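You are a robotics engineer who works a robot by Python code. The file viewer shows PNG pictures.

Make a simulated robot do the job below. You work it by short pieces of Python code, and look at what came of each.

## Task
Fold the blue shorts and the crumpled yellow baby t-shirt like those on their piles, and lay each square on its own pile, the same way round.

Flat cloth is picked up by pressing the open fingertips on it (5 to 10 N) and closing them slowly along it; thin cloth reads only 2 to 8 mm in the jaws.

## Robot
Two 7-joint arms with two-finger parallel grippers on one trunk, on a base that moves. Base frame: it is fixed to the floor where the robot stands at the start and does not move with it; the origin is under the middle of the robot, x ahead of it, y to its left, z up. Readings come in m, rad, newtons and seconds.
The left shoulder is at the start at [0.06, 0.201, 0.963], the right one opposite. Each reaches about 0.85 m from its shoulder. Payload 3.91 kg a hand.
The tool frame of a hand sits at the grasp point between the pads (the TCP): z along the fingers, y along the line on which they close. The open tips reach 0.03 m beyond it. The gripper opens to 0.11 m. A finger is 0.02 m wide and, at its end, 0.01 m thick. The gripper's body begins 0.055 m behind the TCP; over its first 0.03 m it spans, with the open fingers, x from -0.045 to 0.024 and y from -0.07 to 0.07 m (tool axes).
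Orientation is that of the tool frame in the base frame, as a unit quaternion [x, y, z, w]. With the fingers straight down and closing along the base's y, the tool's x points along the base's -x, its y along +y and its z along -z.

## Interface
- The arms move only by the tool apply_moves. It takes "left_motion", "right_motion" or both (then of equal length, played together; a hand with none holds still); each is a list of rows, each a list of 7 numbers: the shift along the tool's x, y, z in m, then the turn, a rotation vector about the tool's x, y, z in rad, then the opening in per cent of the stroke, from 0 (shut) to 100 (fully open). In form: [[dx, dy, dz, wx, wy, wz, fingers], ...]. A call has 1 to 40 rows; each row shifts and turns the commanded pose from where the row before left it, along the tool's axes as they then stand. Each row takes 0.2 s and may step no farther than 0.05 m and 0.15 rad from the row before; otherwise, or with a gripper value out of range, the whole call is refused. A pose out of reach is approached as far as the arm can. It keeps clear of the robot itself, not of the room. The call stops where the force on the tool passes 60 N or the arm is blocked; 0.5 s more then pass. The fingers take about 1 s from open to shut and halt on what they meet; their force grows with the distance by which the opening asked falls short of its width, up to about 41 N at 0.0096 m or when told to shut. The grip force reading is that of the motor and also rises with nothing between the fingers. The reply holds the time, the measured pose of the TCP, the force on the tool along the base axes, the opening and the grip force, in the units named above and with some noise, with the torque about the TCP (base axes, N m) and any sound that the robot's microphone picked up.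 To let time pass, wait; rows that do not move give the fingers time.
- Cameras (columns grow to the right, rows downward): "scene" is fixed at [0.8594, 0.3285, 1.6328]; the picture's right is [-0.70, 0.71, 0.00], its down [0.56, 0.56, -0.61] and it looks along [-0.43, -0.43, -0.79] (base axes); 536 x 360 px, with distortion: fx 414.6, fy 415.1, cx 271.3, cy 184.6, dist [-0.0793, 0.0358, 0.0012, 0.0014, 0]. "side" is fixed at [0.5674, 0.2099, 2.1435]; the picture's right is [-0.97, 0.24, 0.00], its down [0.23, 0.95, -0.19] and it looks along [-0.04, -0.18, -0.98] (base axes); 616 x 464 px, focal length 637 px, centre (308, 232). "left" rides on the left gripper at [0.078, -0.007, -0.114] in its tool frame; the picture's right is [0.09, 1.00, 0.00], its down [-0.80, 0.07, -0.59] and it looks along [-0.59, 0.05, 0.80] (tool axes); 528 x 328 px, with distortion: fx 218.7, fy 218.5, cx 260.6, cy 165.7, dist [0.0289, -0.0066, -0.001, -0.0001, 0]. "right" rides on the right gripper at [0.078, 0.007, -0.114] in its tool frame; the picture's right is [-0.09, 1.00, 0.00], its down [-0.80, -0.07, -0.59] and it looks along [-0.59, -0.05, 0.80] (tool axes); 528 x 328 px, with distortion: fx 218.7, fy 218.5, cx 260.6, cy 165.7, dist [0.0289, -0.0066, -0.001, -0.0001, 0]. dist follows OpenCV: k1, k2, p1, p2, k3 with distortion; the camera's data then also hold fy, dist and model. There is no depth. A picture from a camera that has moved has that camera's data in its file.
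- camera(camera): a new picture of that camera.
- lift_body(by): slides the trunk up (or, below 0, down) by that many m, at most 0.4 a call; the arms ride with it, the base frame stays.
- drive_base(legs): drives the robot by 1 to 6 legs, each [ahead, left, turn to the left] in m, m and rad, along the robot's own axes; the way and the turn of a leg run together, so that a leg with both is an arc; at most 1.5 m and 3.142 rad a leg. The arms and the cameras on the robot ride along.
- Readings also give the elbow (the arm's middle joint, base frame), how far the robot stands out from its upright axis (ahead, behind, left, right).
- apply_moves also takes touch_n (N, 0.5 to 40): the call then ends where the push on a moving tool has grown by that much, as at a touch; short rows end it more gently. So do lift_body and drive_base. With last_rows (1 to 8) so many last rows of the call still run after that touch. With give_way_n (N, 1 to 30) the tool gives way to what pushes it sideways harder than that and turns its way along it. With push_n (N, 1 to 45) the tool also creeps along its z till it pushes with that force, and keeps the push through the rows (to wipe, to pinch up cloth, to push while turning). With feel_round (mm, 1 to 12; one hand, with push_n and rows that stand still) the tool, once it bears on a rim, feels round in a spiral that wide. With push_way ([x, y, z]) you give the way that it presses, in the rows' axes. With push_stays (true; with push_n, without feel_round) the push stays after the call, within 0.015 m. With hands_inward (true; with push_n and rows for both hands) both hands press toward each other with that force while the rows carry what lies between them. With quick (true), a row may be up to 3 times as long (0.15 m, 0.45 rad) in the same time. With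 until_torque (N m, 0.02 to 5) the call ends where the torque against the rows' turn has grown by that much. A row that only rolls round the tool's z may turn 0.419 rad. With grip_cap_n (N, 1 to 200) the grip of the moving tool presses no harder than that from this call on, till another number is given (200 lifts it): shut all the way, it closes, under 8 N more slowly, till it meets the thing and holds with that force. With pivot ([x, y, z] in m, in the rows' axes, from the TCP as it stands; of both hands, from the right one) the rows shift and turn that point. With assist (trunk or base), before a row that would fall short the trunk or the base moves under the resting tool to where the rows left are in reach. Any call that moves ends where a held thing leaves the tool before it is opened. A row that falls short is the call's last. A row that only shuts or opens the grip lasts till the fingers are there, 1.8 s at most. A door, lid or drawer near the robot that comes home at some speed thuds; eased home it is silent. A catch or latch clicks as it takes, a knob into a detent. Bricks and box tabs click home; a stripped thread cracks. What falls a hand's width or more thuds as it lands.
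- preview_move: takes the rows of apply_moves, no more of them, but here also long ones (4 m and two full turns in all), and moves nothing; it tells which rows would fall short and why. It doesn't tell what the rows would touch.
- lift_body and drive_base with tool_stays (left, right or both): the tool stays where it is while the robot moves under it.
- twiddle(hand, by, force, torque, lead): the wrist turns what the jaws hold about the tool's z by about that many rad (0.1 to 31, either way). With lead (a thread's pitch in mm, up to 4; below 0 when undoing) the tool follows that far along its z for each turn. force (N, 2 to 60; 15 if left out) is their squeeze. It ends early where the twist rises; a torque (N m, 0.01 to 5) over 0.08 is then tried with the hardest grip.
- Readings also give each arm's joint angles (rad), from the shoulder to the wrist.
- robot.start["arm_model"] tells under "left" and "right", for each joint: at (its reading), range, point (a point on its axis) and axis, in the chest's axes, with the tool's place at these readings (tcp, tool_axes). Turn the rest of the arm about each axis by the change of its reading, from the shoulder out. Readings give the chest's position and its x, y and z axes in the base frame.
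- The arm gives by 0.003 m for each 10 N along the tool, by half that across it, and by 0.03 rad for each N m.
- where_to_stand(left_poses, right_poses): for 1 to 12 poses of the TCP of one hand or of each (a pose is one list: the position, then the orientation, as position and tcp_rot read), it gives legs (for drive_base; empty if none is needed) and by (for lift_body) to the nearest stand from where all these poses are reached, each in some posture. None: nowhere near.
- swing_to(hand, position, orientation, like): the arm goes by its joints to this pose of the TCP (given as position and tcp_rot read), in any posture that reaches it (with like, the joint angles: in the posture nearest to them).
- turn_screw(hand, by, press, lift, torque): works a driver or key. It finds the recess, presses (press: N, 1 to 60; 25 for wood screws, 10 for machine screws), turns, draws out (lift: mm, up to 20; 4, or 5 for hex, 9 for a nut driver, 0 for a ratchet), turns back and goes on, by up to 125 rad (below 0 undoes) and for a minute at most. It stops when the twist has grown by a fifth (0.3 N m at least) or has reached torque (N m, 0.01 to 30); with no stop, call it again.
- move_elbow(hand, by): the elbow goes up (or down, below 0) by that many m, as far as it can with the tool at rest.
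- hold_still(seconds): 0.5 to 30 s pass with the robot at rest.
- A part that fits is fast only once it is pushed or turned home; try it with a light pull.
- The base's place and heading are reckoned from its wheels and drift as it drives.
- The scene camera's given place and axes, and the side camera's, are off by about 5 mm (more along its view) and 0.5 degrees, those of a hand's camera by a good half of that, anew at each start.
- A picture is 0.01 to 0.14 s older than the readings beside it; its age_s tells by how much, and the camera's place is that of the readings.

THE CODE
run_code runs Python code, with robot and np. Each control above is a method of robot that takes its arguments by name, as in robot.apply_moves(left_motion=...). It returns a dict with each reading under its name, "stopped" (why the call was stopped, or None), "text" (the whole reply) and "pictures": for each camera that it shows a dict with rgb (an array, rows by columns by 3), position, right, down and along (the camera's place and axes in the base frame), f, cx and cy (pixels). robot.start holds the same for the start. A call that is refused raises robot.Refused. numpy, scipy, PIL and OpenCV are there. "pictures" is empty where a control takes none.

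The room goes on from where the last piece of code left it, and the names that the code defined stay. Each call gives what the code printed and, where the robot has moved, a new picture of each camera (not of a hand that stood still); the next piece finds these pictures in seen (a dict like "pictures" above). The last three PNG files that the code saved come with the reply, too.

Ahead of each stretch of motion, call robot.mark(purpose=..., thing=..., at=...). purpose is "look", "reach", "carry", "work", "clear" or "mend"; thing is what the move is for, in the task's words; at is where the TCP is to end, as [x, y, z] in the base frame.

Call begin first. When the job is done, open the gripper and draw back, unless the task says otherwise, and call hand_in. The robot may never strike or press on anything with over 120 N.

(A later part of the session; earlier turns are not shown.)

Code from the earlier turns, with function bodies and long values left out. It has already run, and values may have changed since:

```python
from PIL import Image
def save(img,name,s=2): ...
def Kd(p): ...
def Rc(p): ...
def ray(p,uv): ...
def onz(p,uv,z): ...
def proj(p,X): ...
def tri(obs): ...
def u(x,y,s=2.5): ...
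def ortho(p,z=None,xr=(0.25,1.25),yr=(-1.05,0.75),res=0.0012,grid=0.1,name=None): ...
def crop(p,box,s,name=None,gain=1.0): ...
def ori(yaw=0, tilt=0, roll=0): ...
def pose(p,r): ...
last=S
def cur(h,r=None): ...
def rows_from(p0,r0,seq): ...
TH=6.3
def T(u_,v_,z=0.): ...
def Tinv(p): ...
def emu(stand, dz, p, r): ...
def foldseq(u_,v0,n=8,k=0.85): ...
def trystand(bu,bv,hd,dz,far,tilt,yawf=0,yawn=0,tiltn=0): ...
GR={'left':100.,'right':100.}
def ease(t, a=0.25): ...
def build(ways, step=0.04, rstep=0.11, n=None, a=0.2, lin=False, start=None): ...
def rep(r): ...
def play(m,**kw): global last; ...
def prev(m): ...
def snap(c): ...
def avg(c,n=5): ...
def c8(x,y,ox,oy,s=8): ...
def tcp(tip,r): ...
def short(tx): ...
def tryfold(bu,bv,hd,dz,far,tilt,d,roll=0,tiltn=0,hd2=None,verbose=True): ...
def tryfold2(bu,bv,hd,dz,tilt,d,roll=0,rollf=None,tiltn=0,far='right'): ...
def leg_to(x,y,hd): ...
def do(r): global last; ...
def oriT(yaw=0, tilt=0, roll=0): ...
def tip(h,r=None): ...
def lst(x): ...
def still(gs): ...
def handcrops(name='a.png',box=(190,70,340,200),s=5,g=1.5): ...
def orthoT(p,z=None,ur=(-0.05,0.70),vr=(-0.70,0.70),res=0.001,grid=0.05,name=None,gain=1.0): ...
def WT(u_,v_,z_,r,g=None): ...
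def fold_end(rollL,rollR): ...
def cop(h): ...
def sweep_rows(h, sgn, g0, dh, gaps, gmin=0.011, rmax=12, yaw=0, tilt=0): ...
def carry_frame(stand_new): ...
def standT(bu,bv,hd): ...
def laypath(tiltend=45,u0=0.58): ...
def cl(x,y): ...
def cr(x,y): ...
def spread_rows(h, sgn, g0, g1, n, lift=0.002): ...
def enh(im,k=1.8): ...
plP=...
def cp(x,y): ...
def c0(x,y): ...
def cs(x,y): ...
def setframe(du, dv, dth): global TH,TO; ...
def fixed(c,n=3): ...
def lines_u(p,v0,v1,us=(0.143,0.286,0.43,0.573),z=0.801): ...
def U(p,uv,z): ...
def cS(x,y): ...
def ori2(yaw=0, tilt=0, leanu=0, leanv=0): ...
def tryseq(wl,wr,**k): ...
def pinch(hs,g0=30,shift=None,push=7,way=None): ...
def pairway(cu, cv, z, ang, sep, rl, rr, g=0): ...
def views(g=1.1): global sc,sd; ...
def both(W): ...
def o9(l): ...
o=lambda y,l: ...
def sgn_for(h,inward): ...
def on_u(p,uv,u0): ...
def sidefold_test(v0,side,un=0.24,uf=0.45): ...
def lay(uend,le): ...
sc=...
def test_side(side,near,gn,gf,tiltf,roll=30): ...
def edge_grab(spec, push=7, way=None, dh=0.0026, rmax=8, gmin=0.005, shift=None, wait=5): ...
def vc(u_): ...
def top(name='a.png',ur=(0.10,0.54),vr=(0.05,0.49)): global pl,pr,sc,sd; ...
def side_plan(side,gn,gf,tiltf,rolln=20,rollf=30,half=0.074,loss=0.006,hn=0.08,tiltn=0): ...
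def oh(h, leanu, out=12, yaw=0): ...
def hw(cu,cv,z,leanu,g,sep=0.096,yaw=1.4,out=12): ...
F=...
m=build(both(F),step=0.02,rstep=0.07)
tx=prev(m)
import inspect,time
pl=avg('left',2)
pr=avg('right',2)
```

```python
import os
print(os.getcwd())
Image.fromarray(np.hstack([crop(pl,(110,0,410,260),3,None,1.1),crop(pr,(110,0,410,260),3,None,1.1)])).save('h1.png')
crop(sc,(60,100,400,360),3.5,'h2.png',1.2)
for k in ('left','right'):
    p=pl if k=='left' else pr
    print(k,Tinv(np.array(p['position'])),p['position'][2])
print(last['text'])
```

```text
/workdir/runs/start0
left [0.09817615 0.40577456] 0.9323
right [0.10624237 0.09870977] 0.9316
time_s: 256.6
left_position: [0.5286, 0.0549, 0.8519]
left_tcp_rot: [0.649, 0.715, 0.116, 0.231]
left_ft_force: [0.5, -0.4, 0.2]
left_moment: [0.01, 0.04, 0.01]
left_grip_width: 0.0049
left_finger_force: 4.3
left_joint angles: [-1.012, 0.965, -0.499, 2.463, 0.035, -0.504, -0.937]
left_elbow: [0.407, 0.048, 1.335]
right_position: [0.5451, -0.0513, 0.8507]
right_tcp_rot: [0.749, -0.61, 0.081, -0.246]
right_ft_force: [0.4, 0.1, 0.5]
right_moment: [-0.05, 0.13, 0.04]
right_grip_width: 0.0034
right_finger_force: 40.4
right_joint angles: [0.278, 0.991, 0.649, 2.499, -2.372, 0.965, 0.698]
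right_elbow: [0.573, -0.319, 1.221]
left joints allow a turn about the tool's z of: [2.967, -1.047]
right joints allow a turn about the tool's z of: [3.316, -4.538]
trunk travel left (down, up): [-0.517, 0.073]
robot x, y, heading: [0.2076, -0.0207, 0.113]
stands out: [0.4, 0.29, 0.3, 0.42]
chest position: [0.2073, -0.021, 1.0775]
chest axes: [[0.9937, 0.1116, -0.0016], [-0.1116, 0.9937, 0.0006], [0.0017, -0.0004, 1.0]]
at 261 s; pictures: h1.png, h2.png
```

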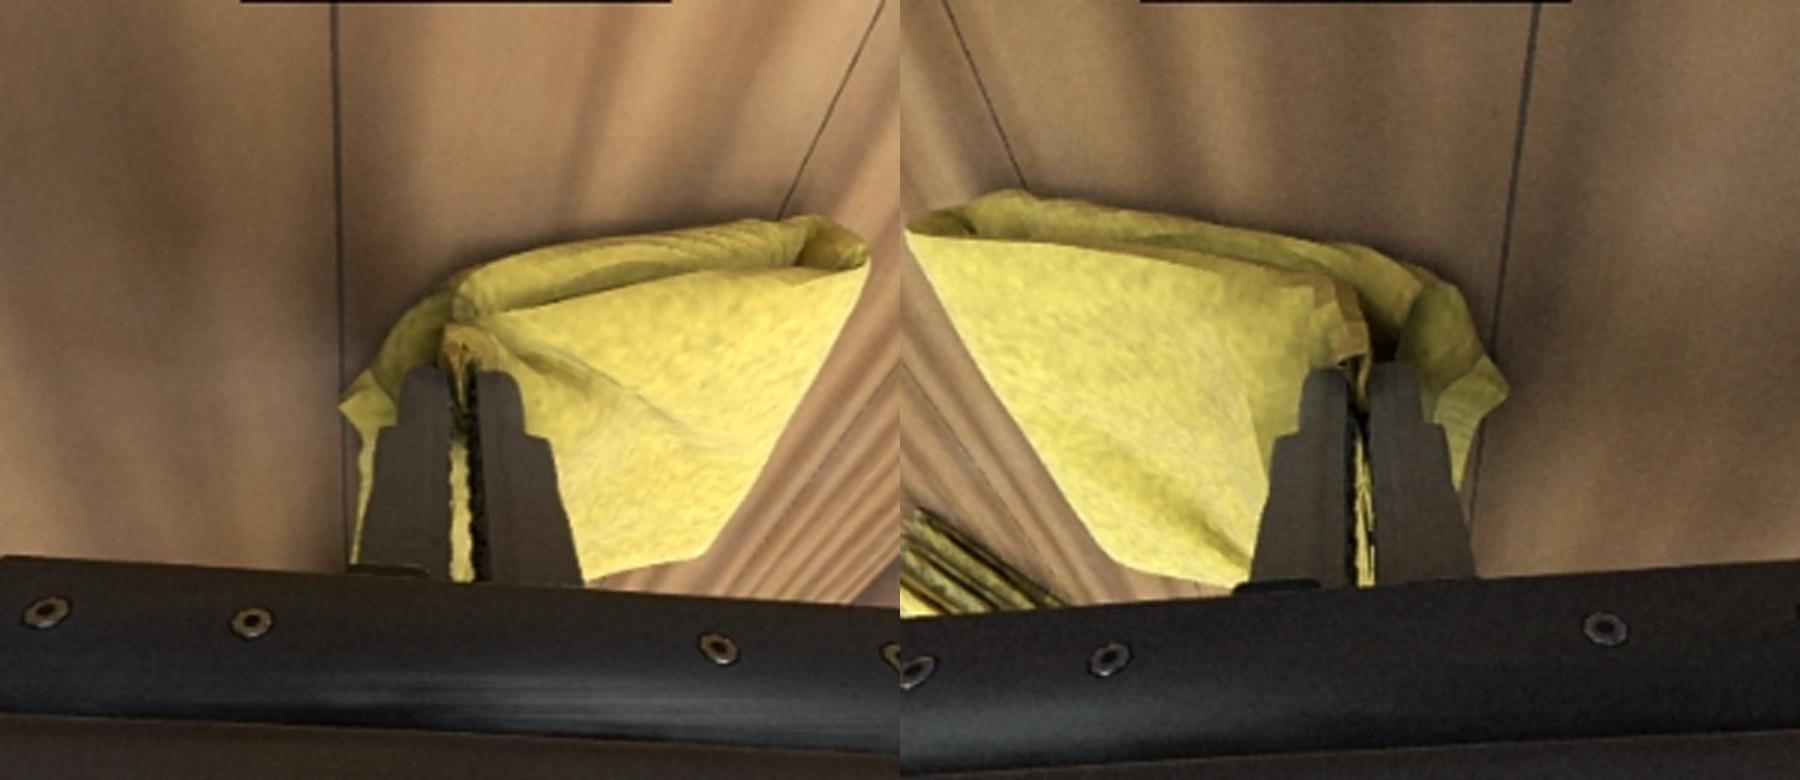

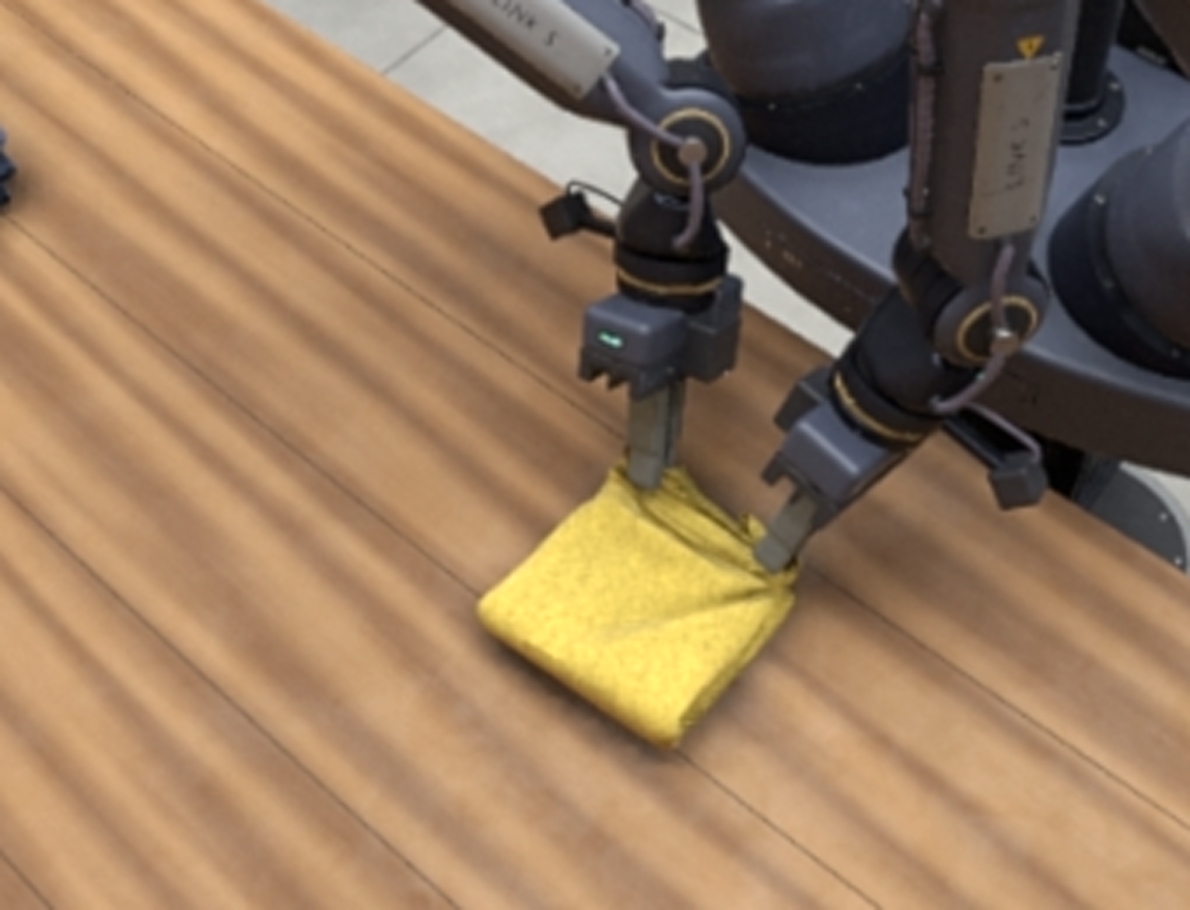

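```python
print(GR)
def hw2(ul,ur_,z,leanu,g,vl=0.3015,vr_=0.206,yaw=1.4,out=12):
    return (WT(ul,vl,z,oh('left',leanu,out,yaw),g),WT(ur_,vr_,z,oh('right',leanu,out,yaw),g))
W=[hw2(0.200,0.192,0.866,24,0),hw2(0.186,0.179,0.830,26,0)]
m=build(both(W),step=0.015)
print(len(m['left_motion']),short(prev(m)))
robot.mark(purpose='work',thing='yellow baby t-shirt',at=lst(W[-1][0][0]))
r=play(m)
top('a.png',(0.05,0.45),(0.05,0.45))
Image.fromarray(np.hstack([crop(pl,(110,0,410,260),3,None,1.1),crop(pr,(110,0,410,260),3,None,1.1)])).save('c.png')
print(last['left_finger_force'],last['right_finger_force'])
```

```text
{'left': 0.0, 'right': 0.0}
8 every row is in reach
t 263.5 stopped: None
  left [0.5507 0.059  0.8573] uv [0.173 0.308] F [ 0.  -0.7  0.4] w 0.0046 gf 4.6
  right [ 0.5577 -0.0497  0.8563] uv [0.167 0.2  ] F [0.2 0.2 0.3] w 0.0034 gf 41.0
   {"left joints allow a turn about the tool's z of": [3.316, -6.283], "right joints allow a turn about the tool's z of": [3.316, -4.538], 'trunk travel left (down, up)': [-0.517, 0.073], 'robot x, y, heading': [0.2076, -0.0207, 0.113], 'chest position': [0.2073, -0.0209, 1.0775]}
4.6 41.0
at 264 s; pictures: scene, right, left, side, a.png, c.png
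```

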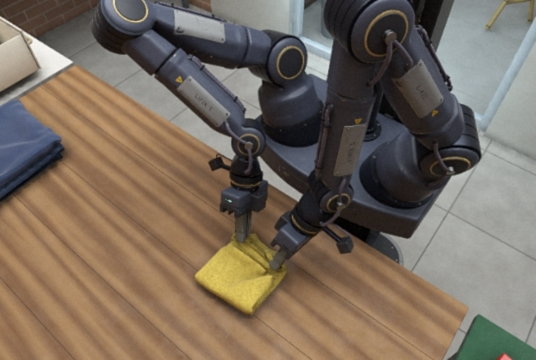

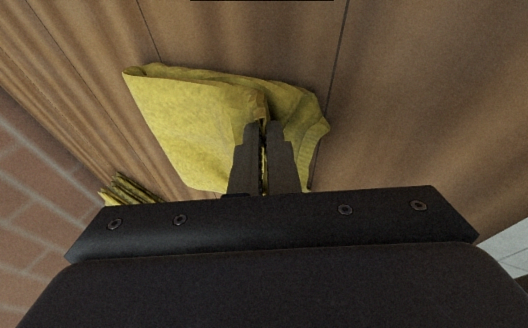

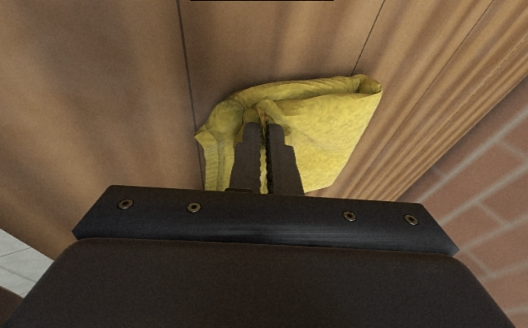

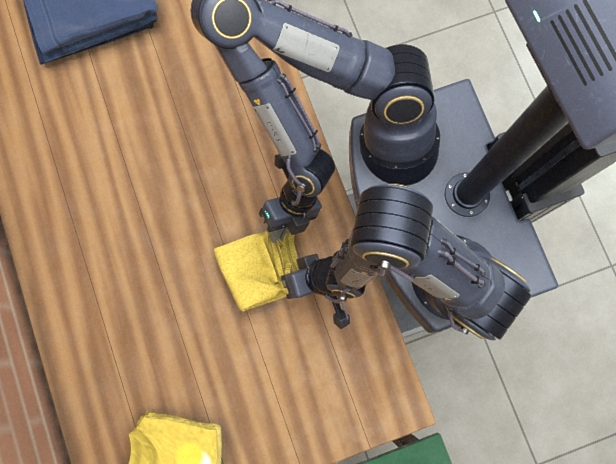

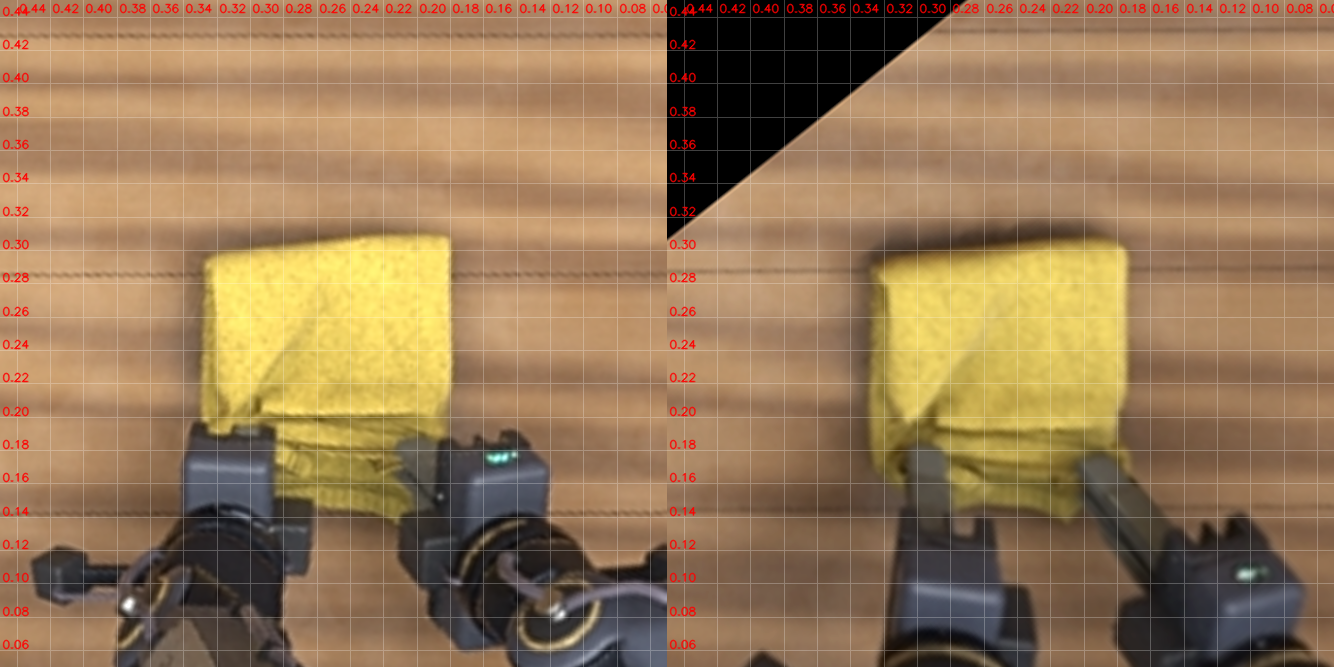

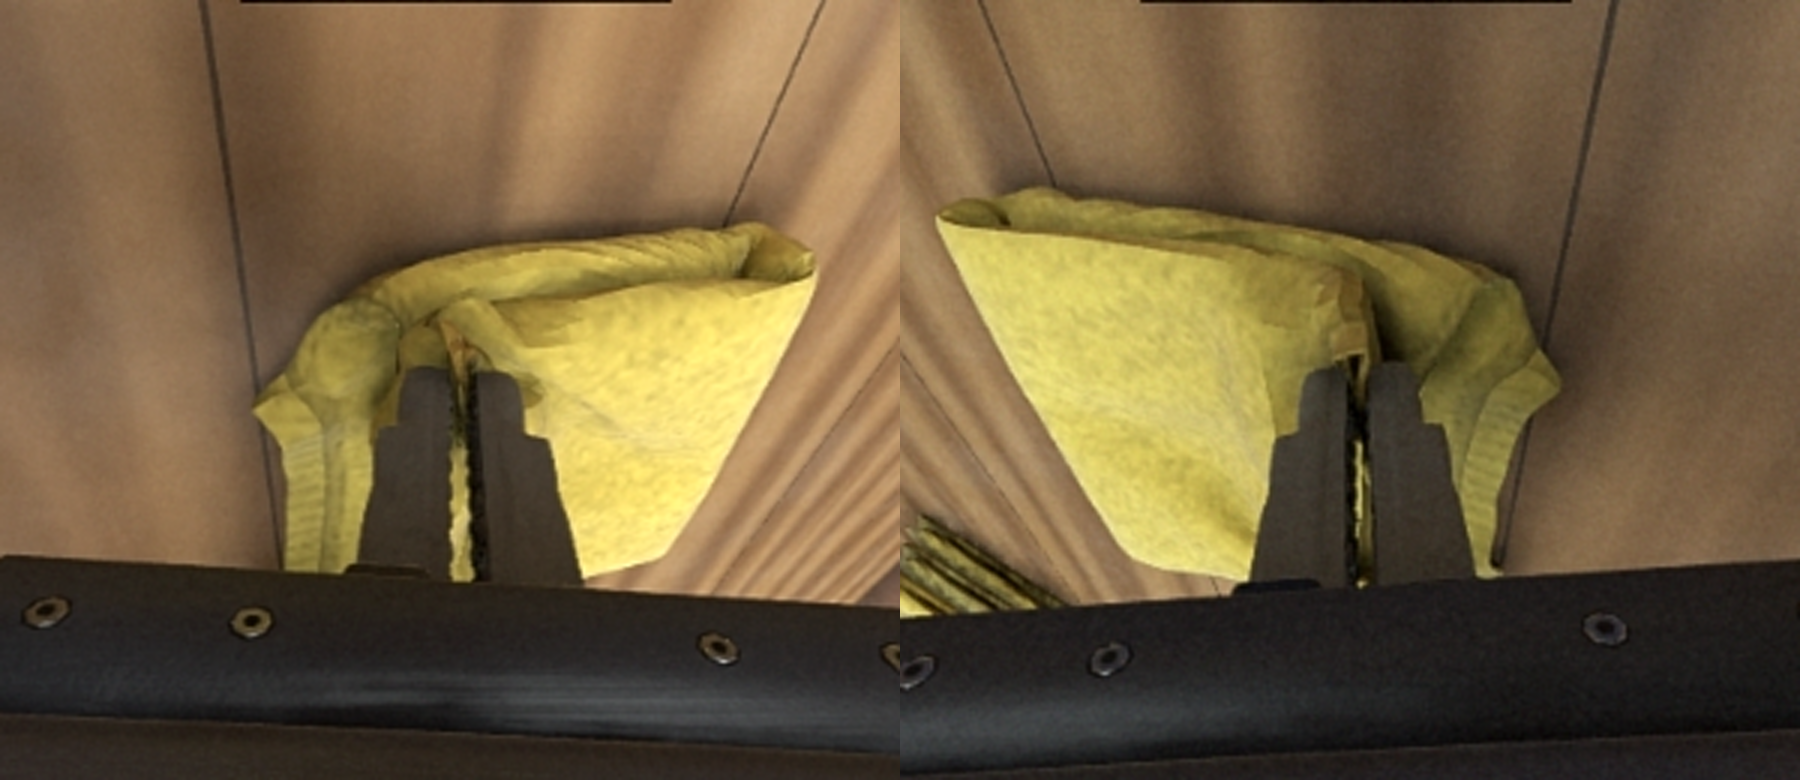

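```python
W=[hw2(0.222,0.215,0.890,20,0),hw2(0.270,0.262,0.920,12,0)]
W2=[hw2(0.230,0.221,0.890,22,0),hw2(0.197,0.187,0.831,26,0)]
m1=build(both(W),step=0.022)
st={'left':W[-1][0][:2],'right':W[-1][1][:2]}
m2=build(both(W2),step=0.018,start=st)
m={k:m1[k]+m2[k] for k in m1}
print(len(m['left_motion']),short(prev(m)))
robot.mark(purpose='mend',thing='yellow baby t-shirt',at=lst(W2[-1][0][0]))
r=play(m)
top('a.png',(0.05,0.45),(0.05,0.45))
Image.fromarray(np.hstack([crop(pl,(110,0,410,260),3,None,1.1),crop(pr,(110,0,410,260),3,None,1.1)])).save('c.png')
print(last['left_finger_force'],last['right_finger_force'])
```

```text
17 every row is in reach
t 267.4 stopped: None
  left [0.5612 0.0586 0.8573] uv [0.184 0.307] F [-0.1 -0.8  0. ] w 0.0046 gf 3.9
  right [ 0.5648 -0.0492  0.8571] uv [0.174 0.199] F [ 0.5  0.2 -0.1] w 0.0034 gf 40.7
   {"left joints allow a turn about the tool's z of": [3.316, -6.283], "right joints allow a turn about the tool's z of": [3.316, -4.538], 'trunk travel left (down, up)': [-0.517, 0.073], 'robot x, y, heading': [0.2076, -0.0207, 0.113], 'chest position': [0.2073, -0.0209, 1.0769]}
3.9 40.7
at 267 s; pictures: scene, right, left, side, a.png, c.png
```

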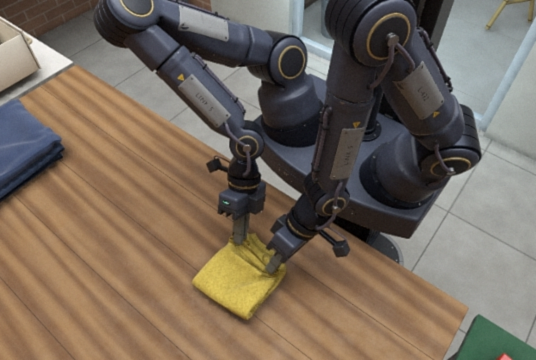

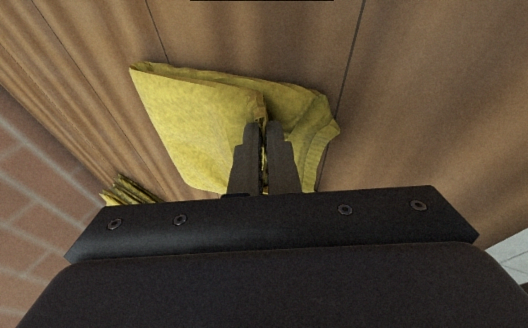

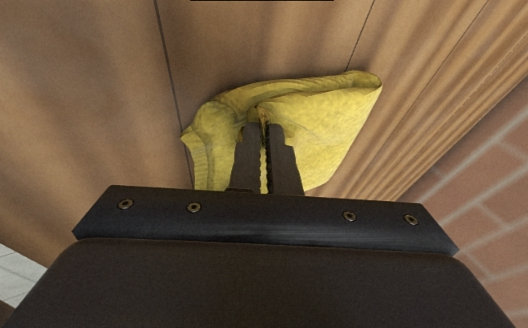

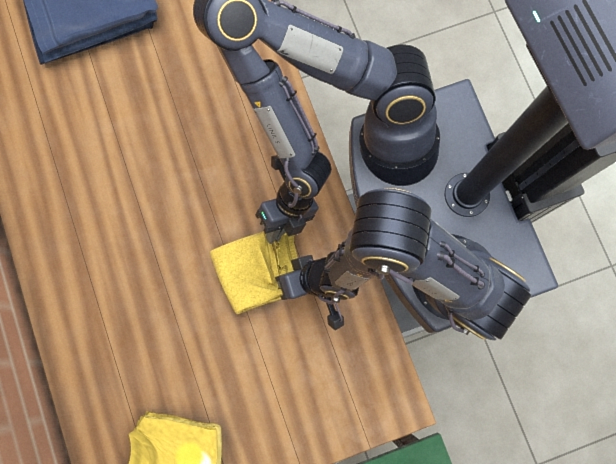

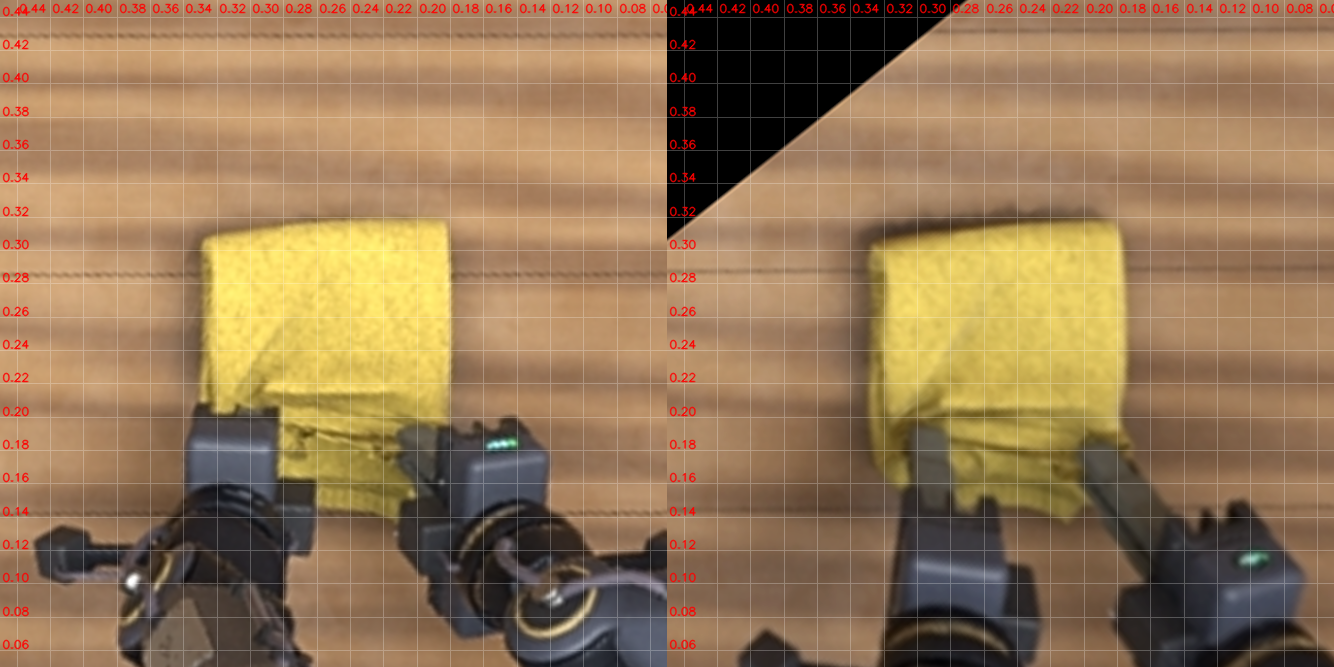

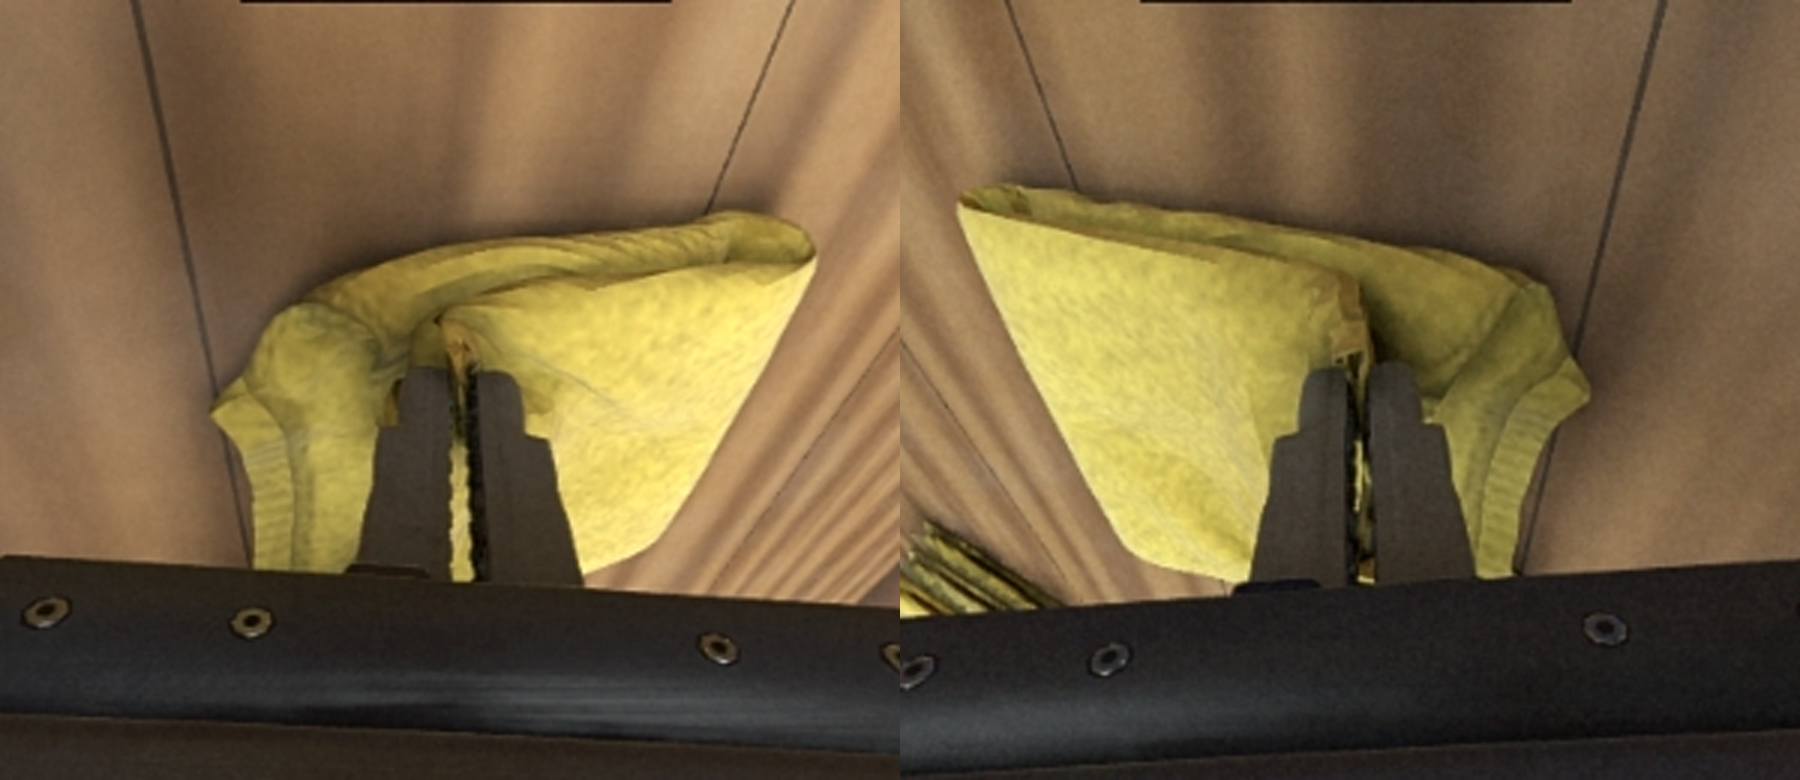

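```python
W=[hw2(0.194,0.182,0.832,18,20)]
m1=build(both(W),n=3,a=0)
for k in m1: m1[k]+=still([20,20])
st={'left':W[-1][0][:2],'right':W[-1][1][:2]}
g_=dict(GR); GR['left']=GR['right']=20
W2=[hw2(0.172,0.164,0.828,13,20),hw2(0.150,0.146,0.829,10,20),hw2(0.150,0.148,0.865,6,25),hw2(0.20,0.205,0.915,0,35)]
m2=build(both(W2),step=0.016,start=st)
GR.update(g_)
m={k:m1[k]+m2[k] for k in m1}
print(len(m['left_motion']),short(prev(m)))
robot.mark(purpose='clear',thing='yellow baby t-shirt',at=lst(W2[-1][0][0]))
r=play(m)
top('a.png',(0.05,0.45),(0.05,0.45))
Image.fromarray(np.hstack([crop(pl,(110,0,410,260),3,None,1.1),crop(pr,(110,0,410,260),3,None,1.1)])).save('c.png')
```

```text
18 every row is in reach
t 271.5 stopped: None
  left [0.5768 0.062  0.9442] uv [0.2   0.308] F [-0.3 -0.3  0.2] w 0.0376 gf 0.1
  right [ 0.5957 -0.0445  0.9443] uv [0.205 0.2  ] F [ 0.3 -0.1 -0.1] w 0.0384 gf 0.1
   {"left joints allow a turn about the tool's z of": [2.793, -5.061], "right joints allow a turn about the tool's z of": [5.236, -2.618], 'trunk travel left (down, up)': [-0.517, 0.073], 'robot x, y, heading': [0.2076, -0.0207, 0.113], 'chest position': [0.2075, -0.0206, 1.0769]}
at 271 s; pictures: scene, right, left, side, a.png, c.png
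```

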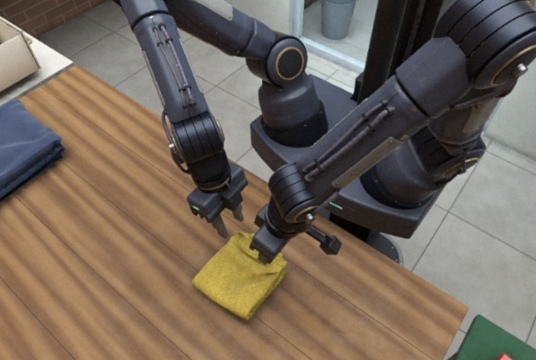

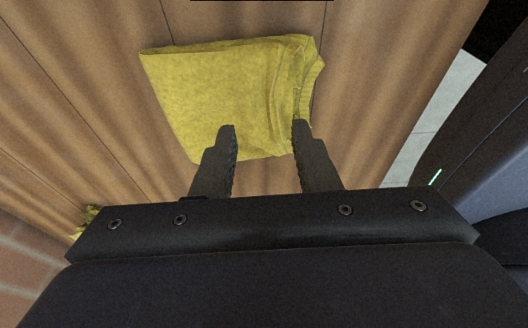

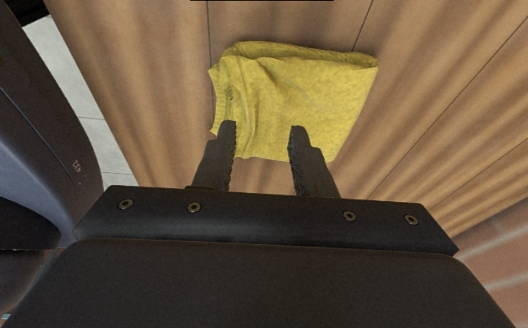

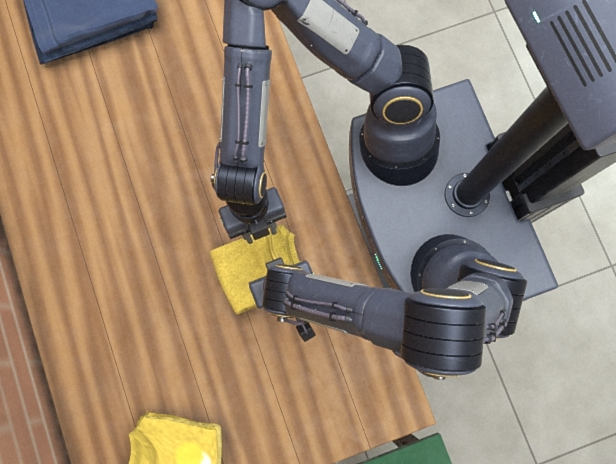

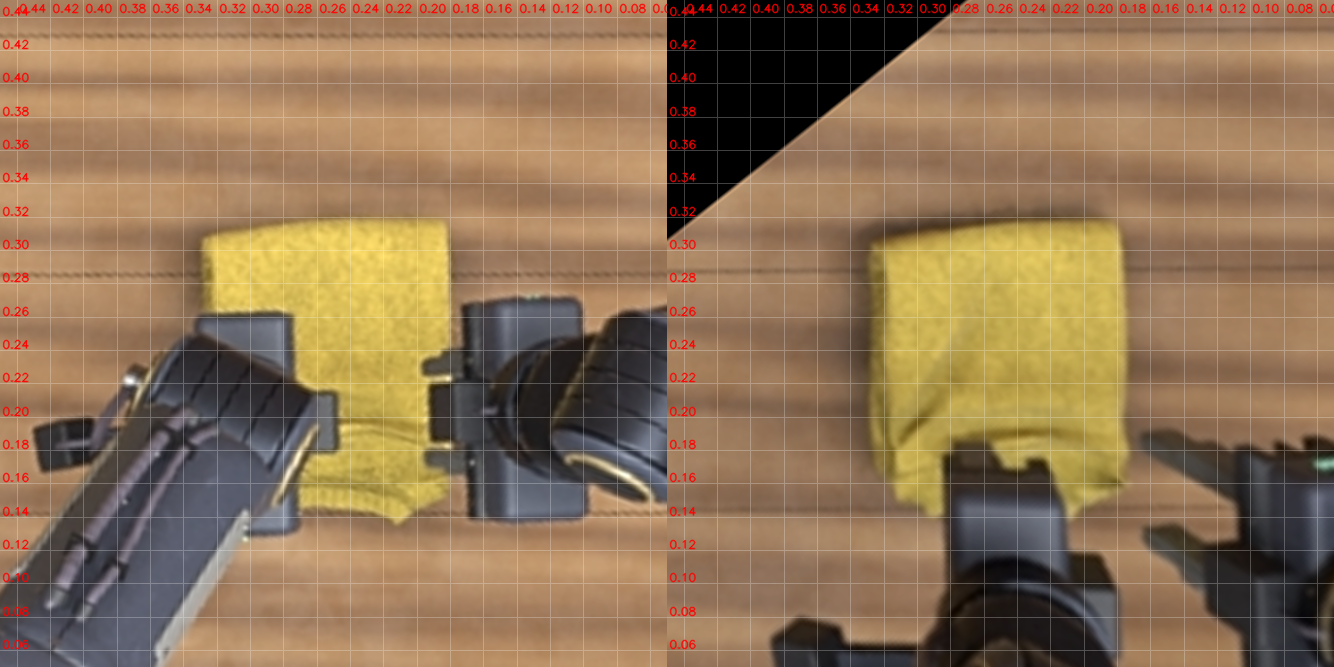

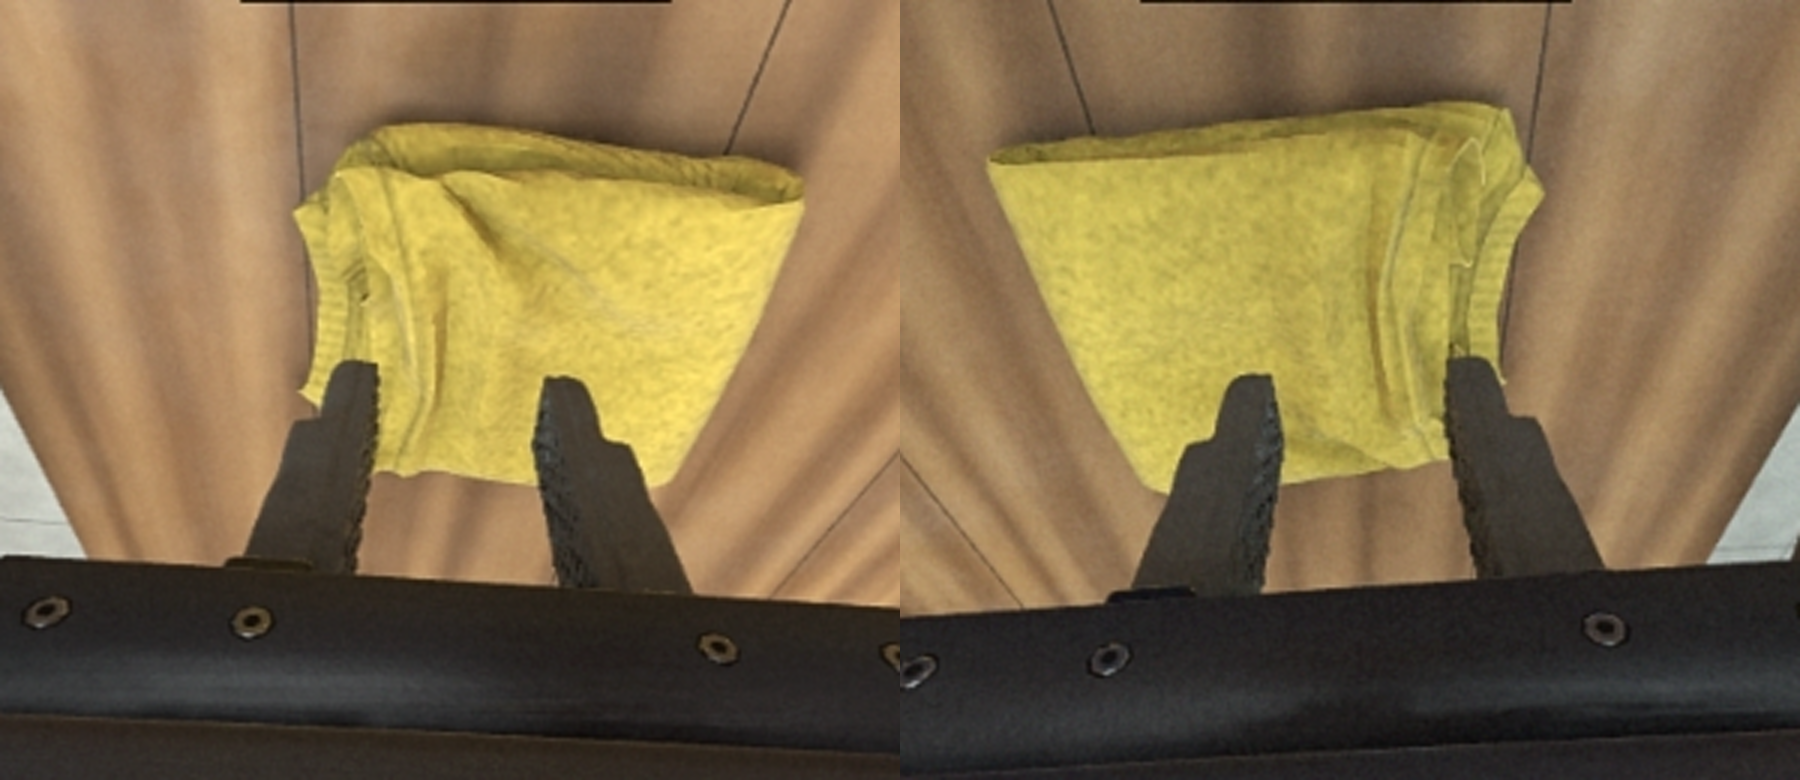

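```python
PY=-27.5; PN=np.array([0.441,0.592]); PA=np.array([np.cos(np.radians(PY)),np.sin(np.radians(PY))])
def pw(s,z,lean,g=0,lat=0,out=12,sep=0.096):
    c=PN+PA*s+np.array([-PA[1],PA[0]])*lat
    return hw(c[0],c[1],z,lean,g,sep=sep,yaw=PY,out=out)
def seqtest(stand,out=12,lf=30,le=45):
    f=carry_frame(standT(*stand))
    W=[hw(0.31,0.255,0.86,-10,35,yaw=3,out=out),hw(0.31,0.255,0.81,-10,35,yaw=3,out=out),hw(0.27,0.255,0.93,0,0,yaw=3,out=out),hw(0.28,0.28,1.05,10,0,yaw=0,out=out),
       hw(0.45,0.42,1.06,25,0,yaw=-15,out=out),pw(0.21,1.05,lf,out=out),pw(0.20,1.01,lf,out=out),pw(0.11,0.94,(lf+le)/2,out=out),pw(0.02,0.865,le,out=out),pw(-0.03,0.90,le,out=out)]
    return tryseq([f(w[0]) for w in W],[f(w[1]) for w in W])
for st_ in [(-0.19,0.27,0),(-0.13,0.30,0),(-0.10,0.30,0),(-0.10,0.27,0),(-0.10,0.33,0),(-0.10,0.28,8),(-0.07,0.30,0)]:
    print(st_,seqtest(st_))
print(Tinv(np.array([*last['robot x, y, heading'][:2],0])),np.degrees(last['robot x, y, heading'][2])-TH)
```

```text
(-0.19, 0.27, 0) left hand would fall short: row 6, 7, 8 (row 6: joint 4 at its end (1 is at the shoulder); short by 0.093 m and 0.105 rad) | right hand would fall short: row 6, 7, 8, 9 (row 6: joint 4 at its end (1 is at the shoulder); short by 0.103 m and 0.122 rad)
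(-0.13, 0.3, 0) left hand would fall short: row 6, 7 (row 6: joint 4 at its end (1 is at the shoulder); short by 0.028 m and 0.035 rad) | right hand would fall short: row 6, 7 (row 6: joint 4 at its end (1 is at the shoulder); short by 0.035 m and 0.035 rad)
(-0.1, 0.3, 0) right hand would fall short: row 6 (row 6: joint 4 at its end (1 is at the shoulder); short by 0.01 m and 0.017 rad)
(-0.1, 0.27, 0) left hand would fall short: row 6 (row 6: joint 4 at its end (1 is at the shoulder); short by 0.006 m and 0.0 rad) | right hand would fall short: row 6, 7 (row 6: joint 4 at its end (1 is at the shoulder); short by 0.027 m and 0.035 rad)
(-0.1, 0.33, 0) every row is in reach
(-0.1, 0.28, 8) left hand would fall short: row 6, 7 (row 6: joint 4 at its end (1 is at the shoulder); short by 0.03 m and 0.035 rad)
(-0.07, 0.3, 0) every row is in reach
[-0.17710147  0.27260488] -0.7655769150216978
at 271 s; pictures: scene, side
```

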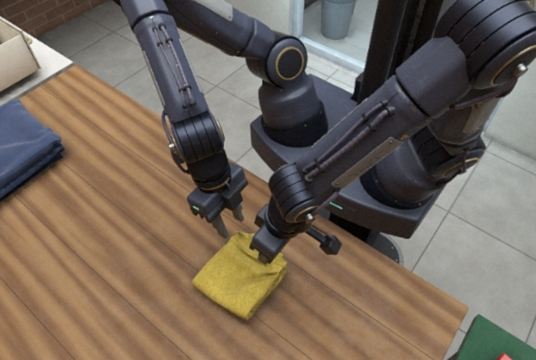

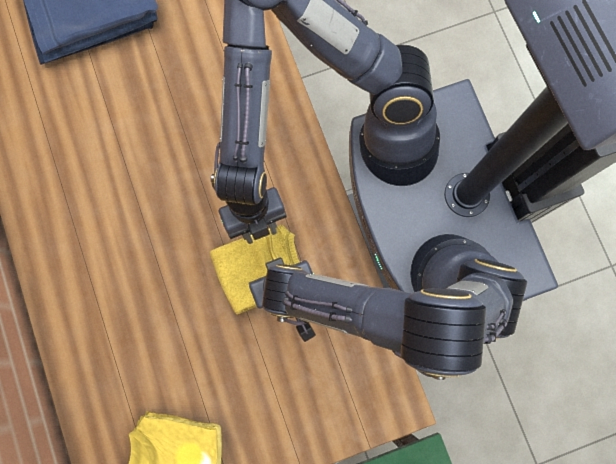

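```python
print('before',lines_u(pl,0.36,0.44),lines_u(pr,0.06,0.14))
pl0,pr0=pl,pr
stand=standT(-0.077,0.302,0)
print(seqtest((-0.077,0.302,0),lf=35))
lg=leg_to(*stand); print(lg)
robot.mark(purpose='reach',thing='yellow baby t-shirt',at=lst(T(0.30,0.33,0.944)))
r=robot.drive_base(legs=[lg]); last={**last,**r}; rep(r)
top('a.png',(0.05,0.45),(0.05,0.45))
print('after',lines_u(pl,0.36,0.44),lines_u(pr,0.06,0.14))
ims=[orthoT(p,z=0.806,ur=(0.10,0.46),vr=(0.10,0.42),res=0.0007,grid=0.02) for p in (pl0,pr0,pl,pr)]
Image.fromarray(np.vstack([np.hstack(ims[:2]),np.hstack(ims[2:])])).save('c.png')
```

```text
before [] []
every row is in reach
[0.09990359365847355, 0.030063449416493224, 0.013361837844389449]
t 273.0 stopped: None
  left [0.6714 0.1084 0.9437] uv [0.299 0.342] F [ 0.1 -0.1  0.1] w 0.0376 gf 0.0
  right [0.6918 0.0019 0.944 ] uv [0.306 0.234] F [0.1 0.2 0.3] w 0.0384 gf 0.1
   {'trunk travel left (down, up)': [-0.517, 0.073], 'robot x, y, heading': [0.3008, 0.0204, 0.124], 'chest position': [0.3031, 0.0214, 1.0768]}
after [] []
at 273 s; pictures: scene, right, left, side, a.png, c.png
```

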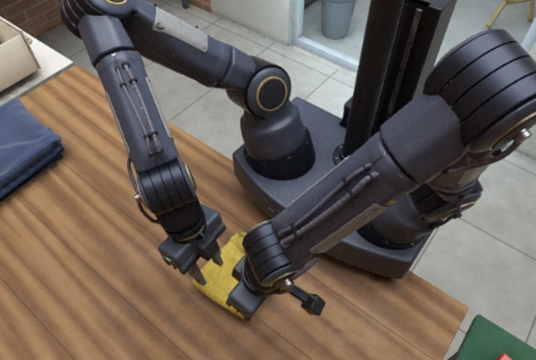

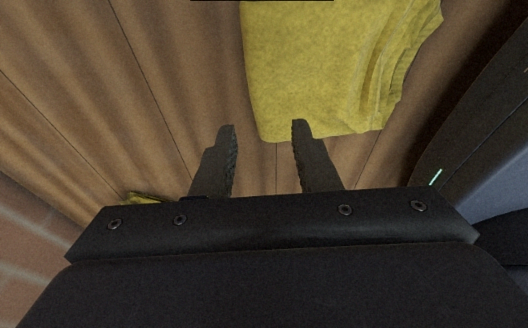

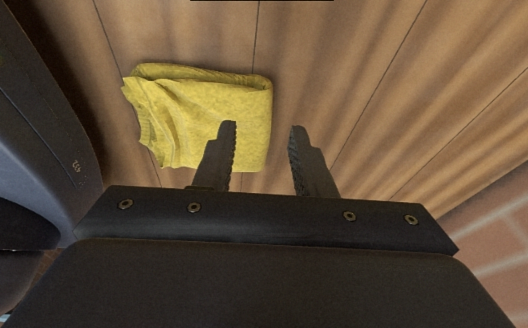

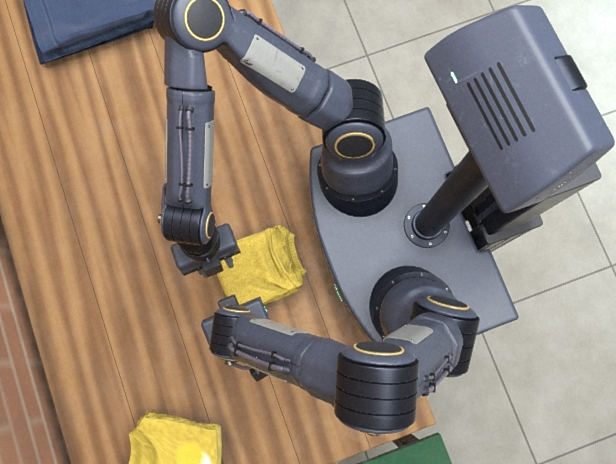

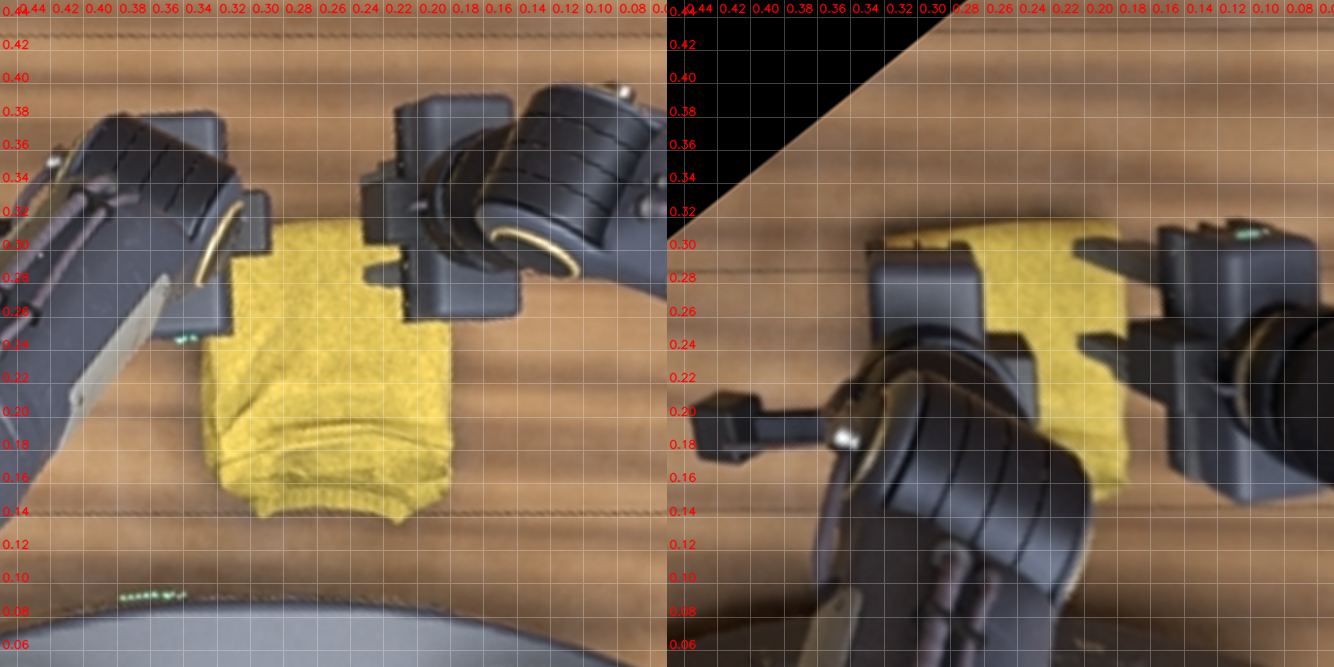

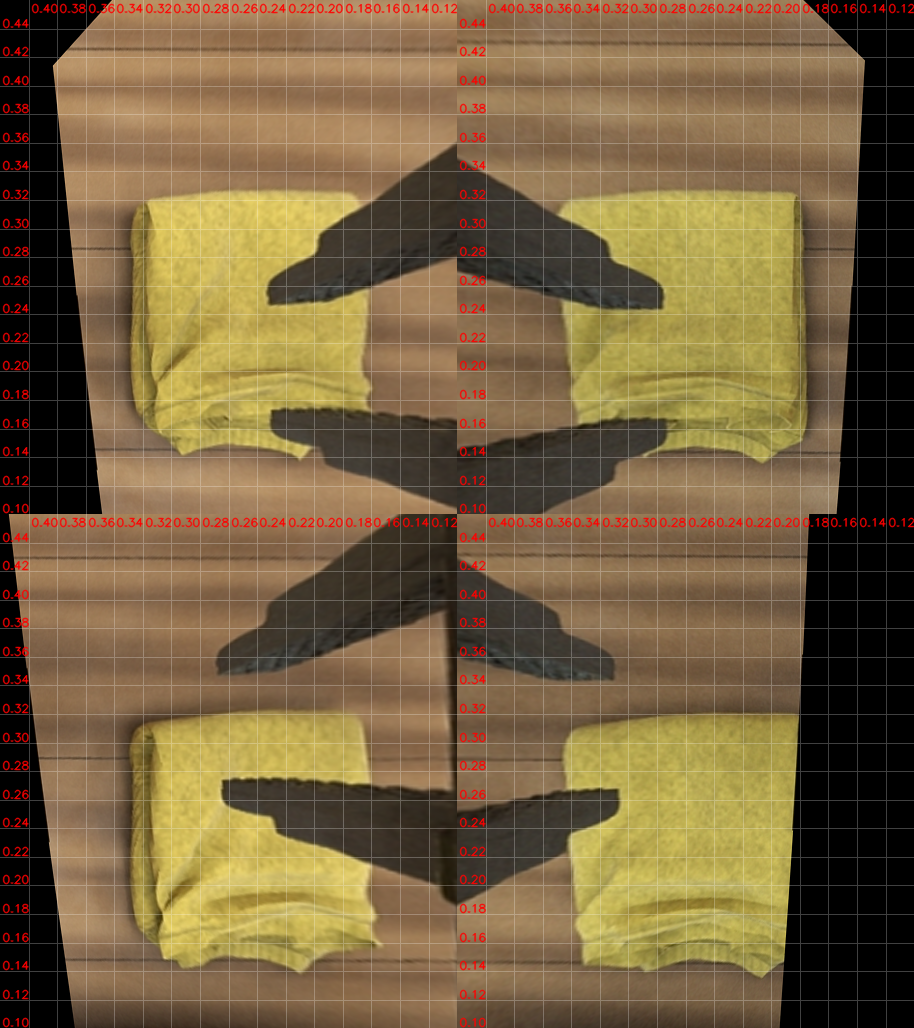

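```python
G0=0.038; g=G0/0.11*100
W=[hw(0.306,0.258,0.865,-6,g),hw(0.3062,0.254,0.817,-7.5,g)]
m=build(both(W),step=0.022)
print(len(m['left_motion']),short(prev(m)))
robot.mark(purpose='reach',thing='yellow baby t-shirt',at=lst(W[-1][0][0]))
r=play(m)
pl,pr=handcrops('a.png',box=(170,50,360,200),s=4.5,g=1.4)
for h in('left','right'): print(Tinv(tip(h)).round(4),tip(h)[2].round(4))
```

```text
7 every row is in reach
t 274.8 stopped: None
  left [0.6854 0.0758 0.8458] uv [0.309 0.308] F [0.  0.  0.8] w 0.0376 gf 0.1
  right [ 0.701  -0.0313  0.8464] uv [0.311 0.2  ] F [0.  0.1 0.5] w 0.0384 gf 0.1
   {"left joints allow a turn about the tool's z of": [2.793, -5.061], "right joints allow a turn about the tool's z of": [5.411, -2.618], 'trunk travel left (down, up)': [-0.517, 0.073], 'robot x, y, heading': [0.3008, 0.0204, 0.124], 'chest position': [0.303, 0.0212, 1.0769]}
[0.3053 0.3018] 0.8167
[0.3071 0.206 ] 0.8173
at 275 s; pictures: scene, right, left, side, a.png
```

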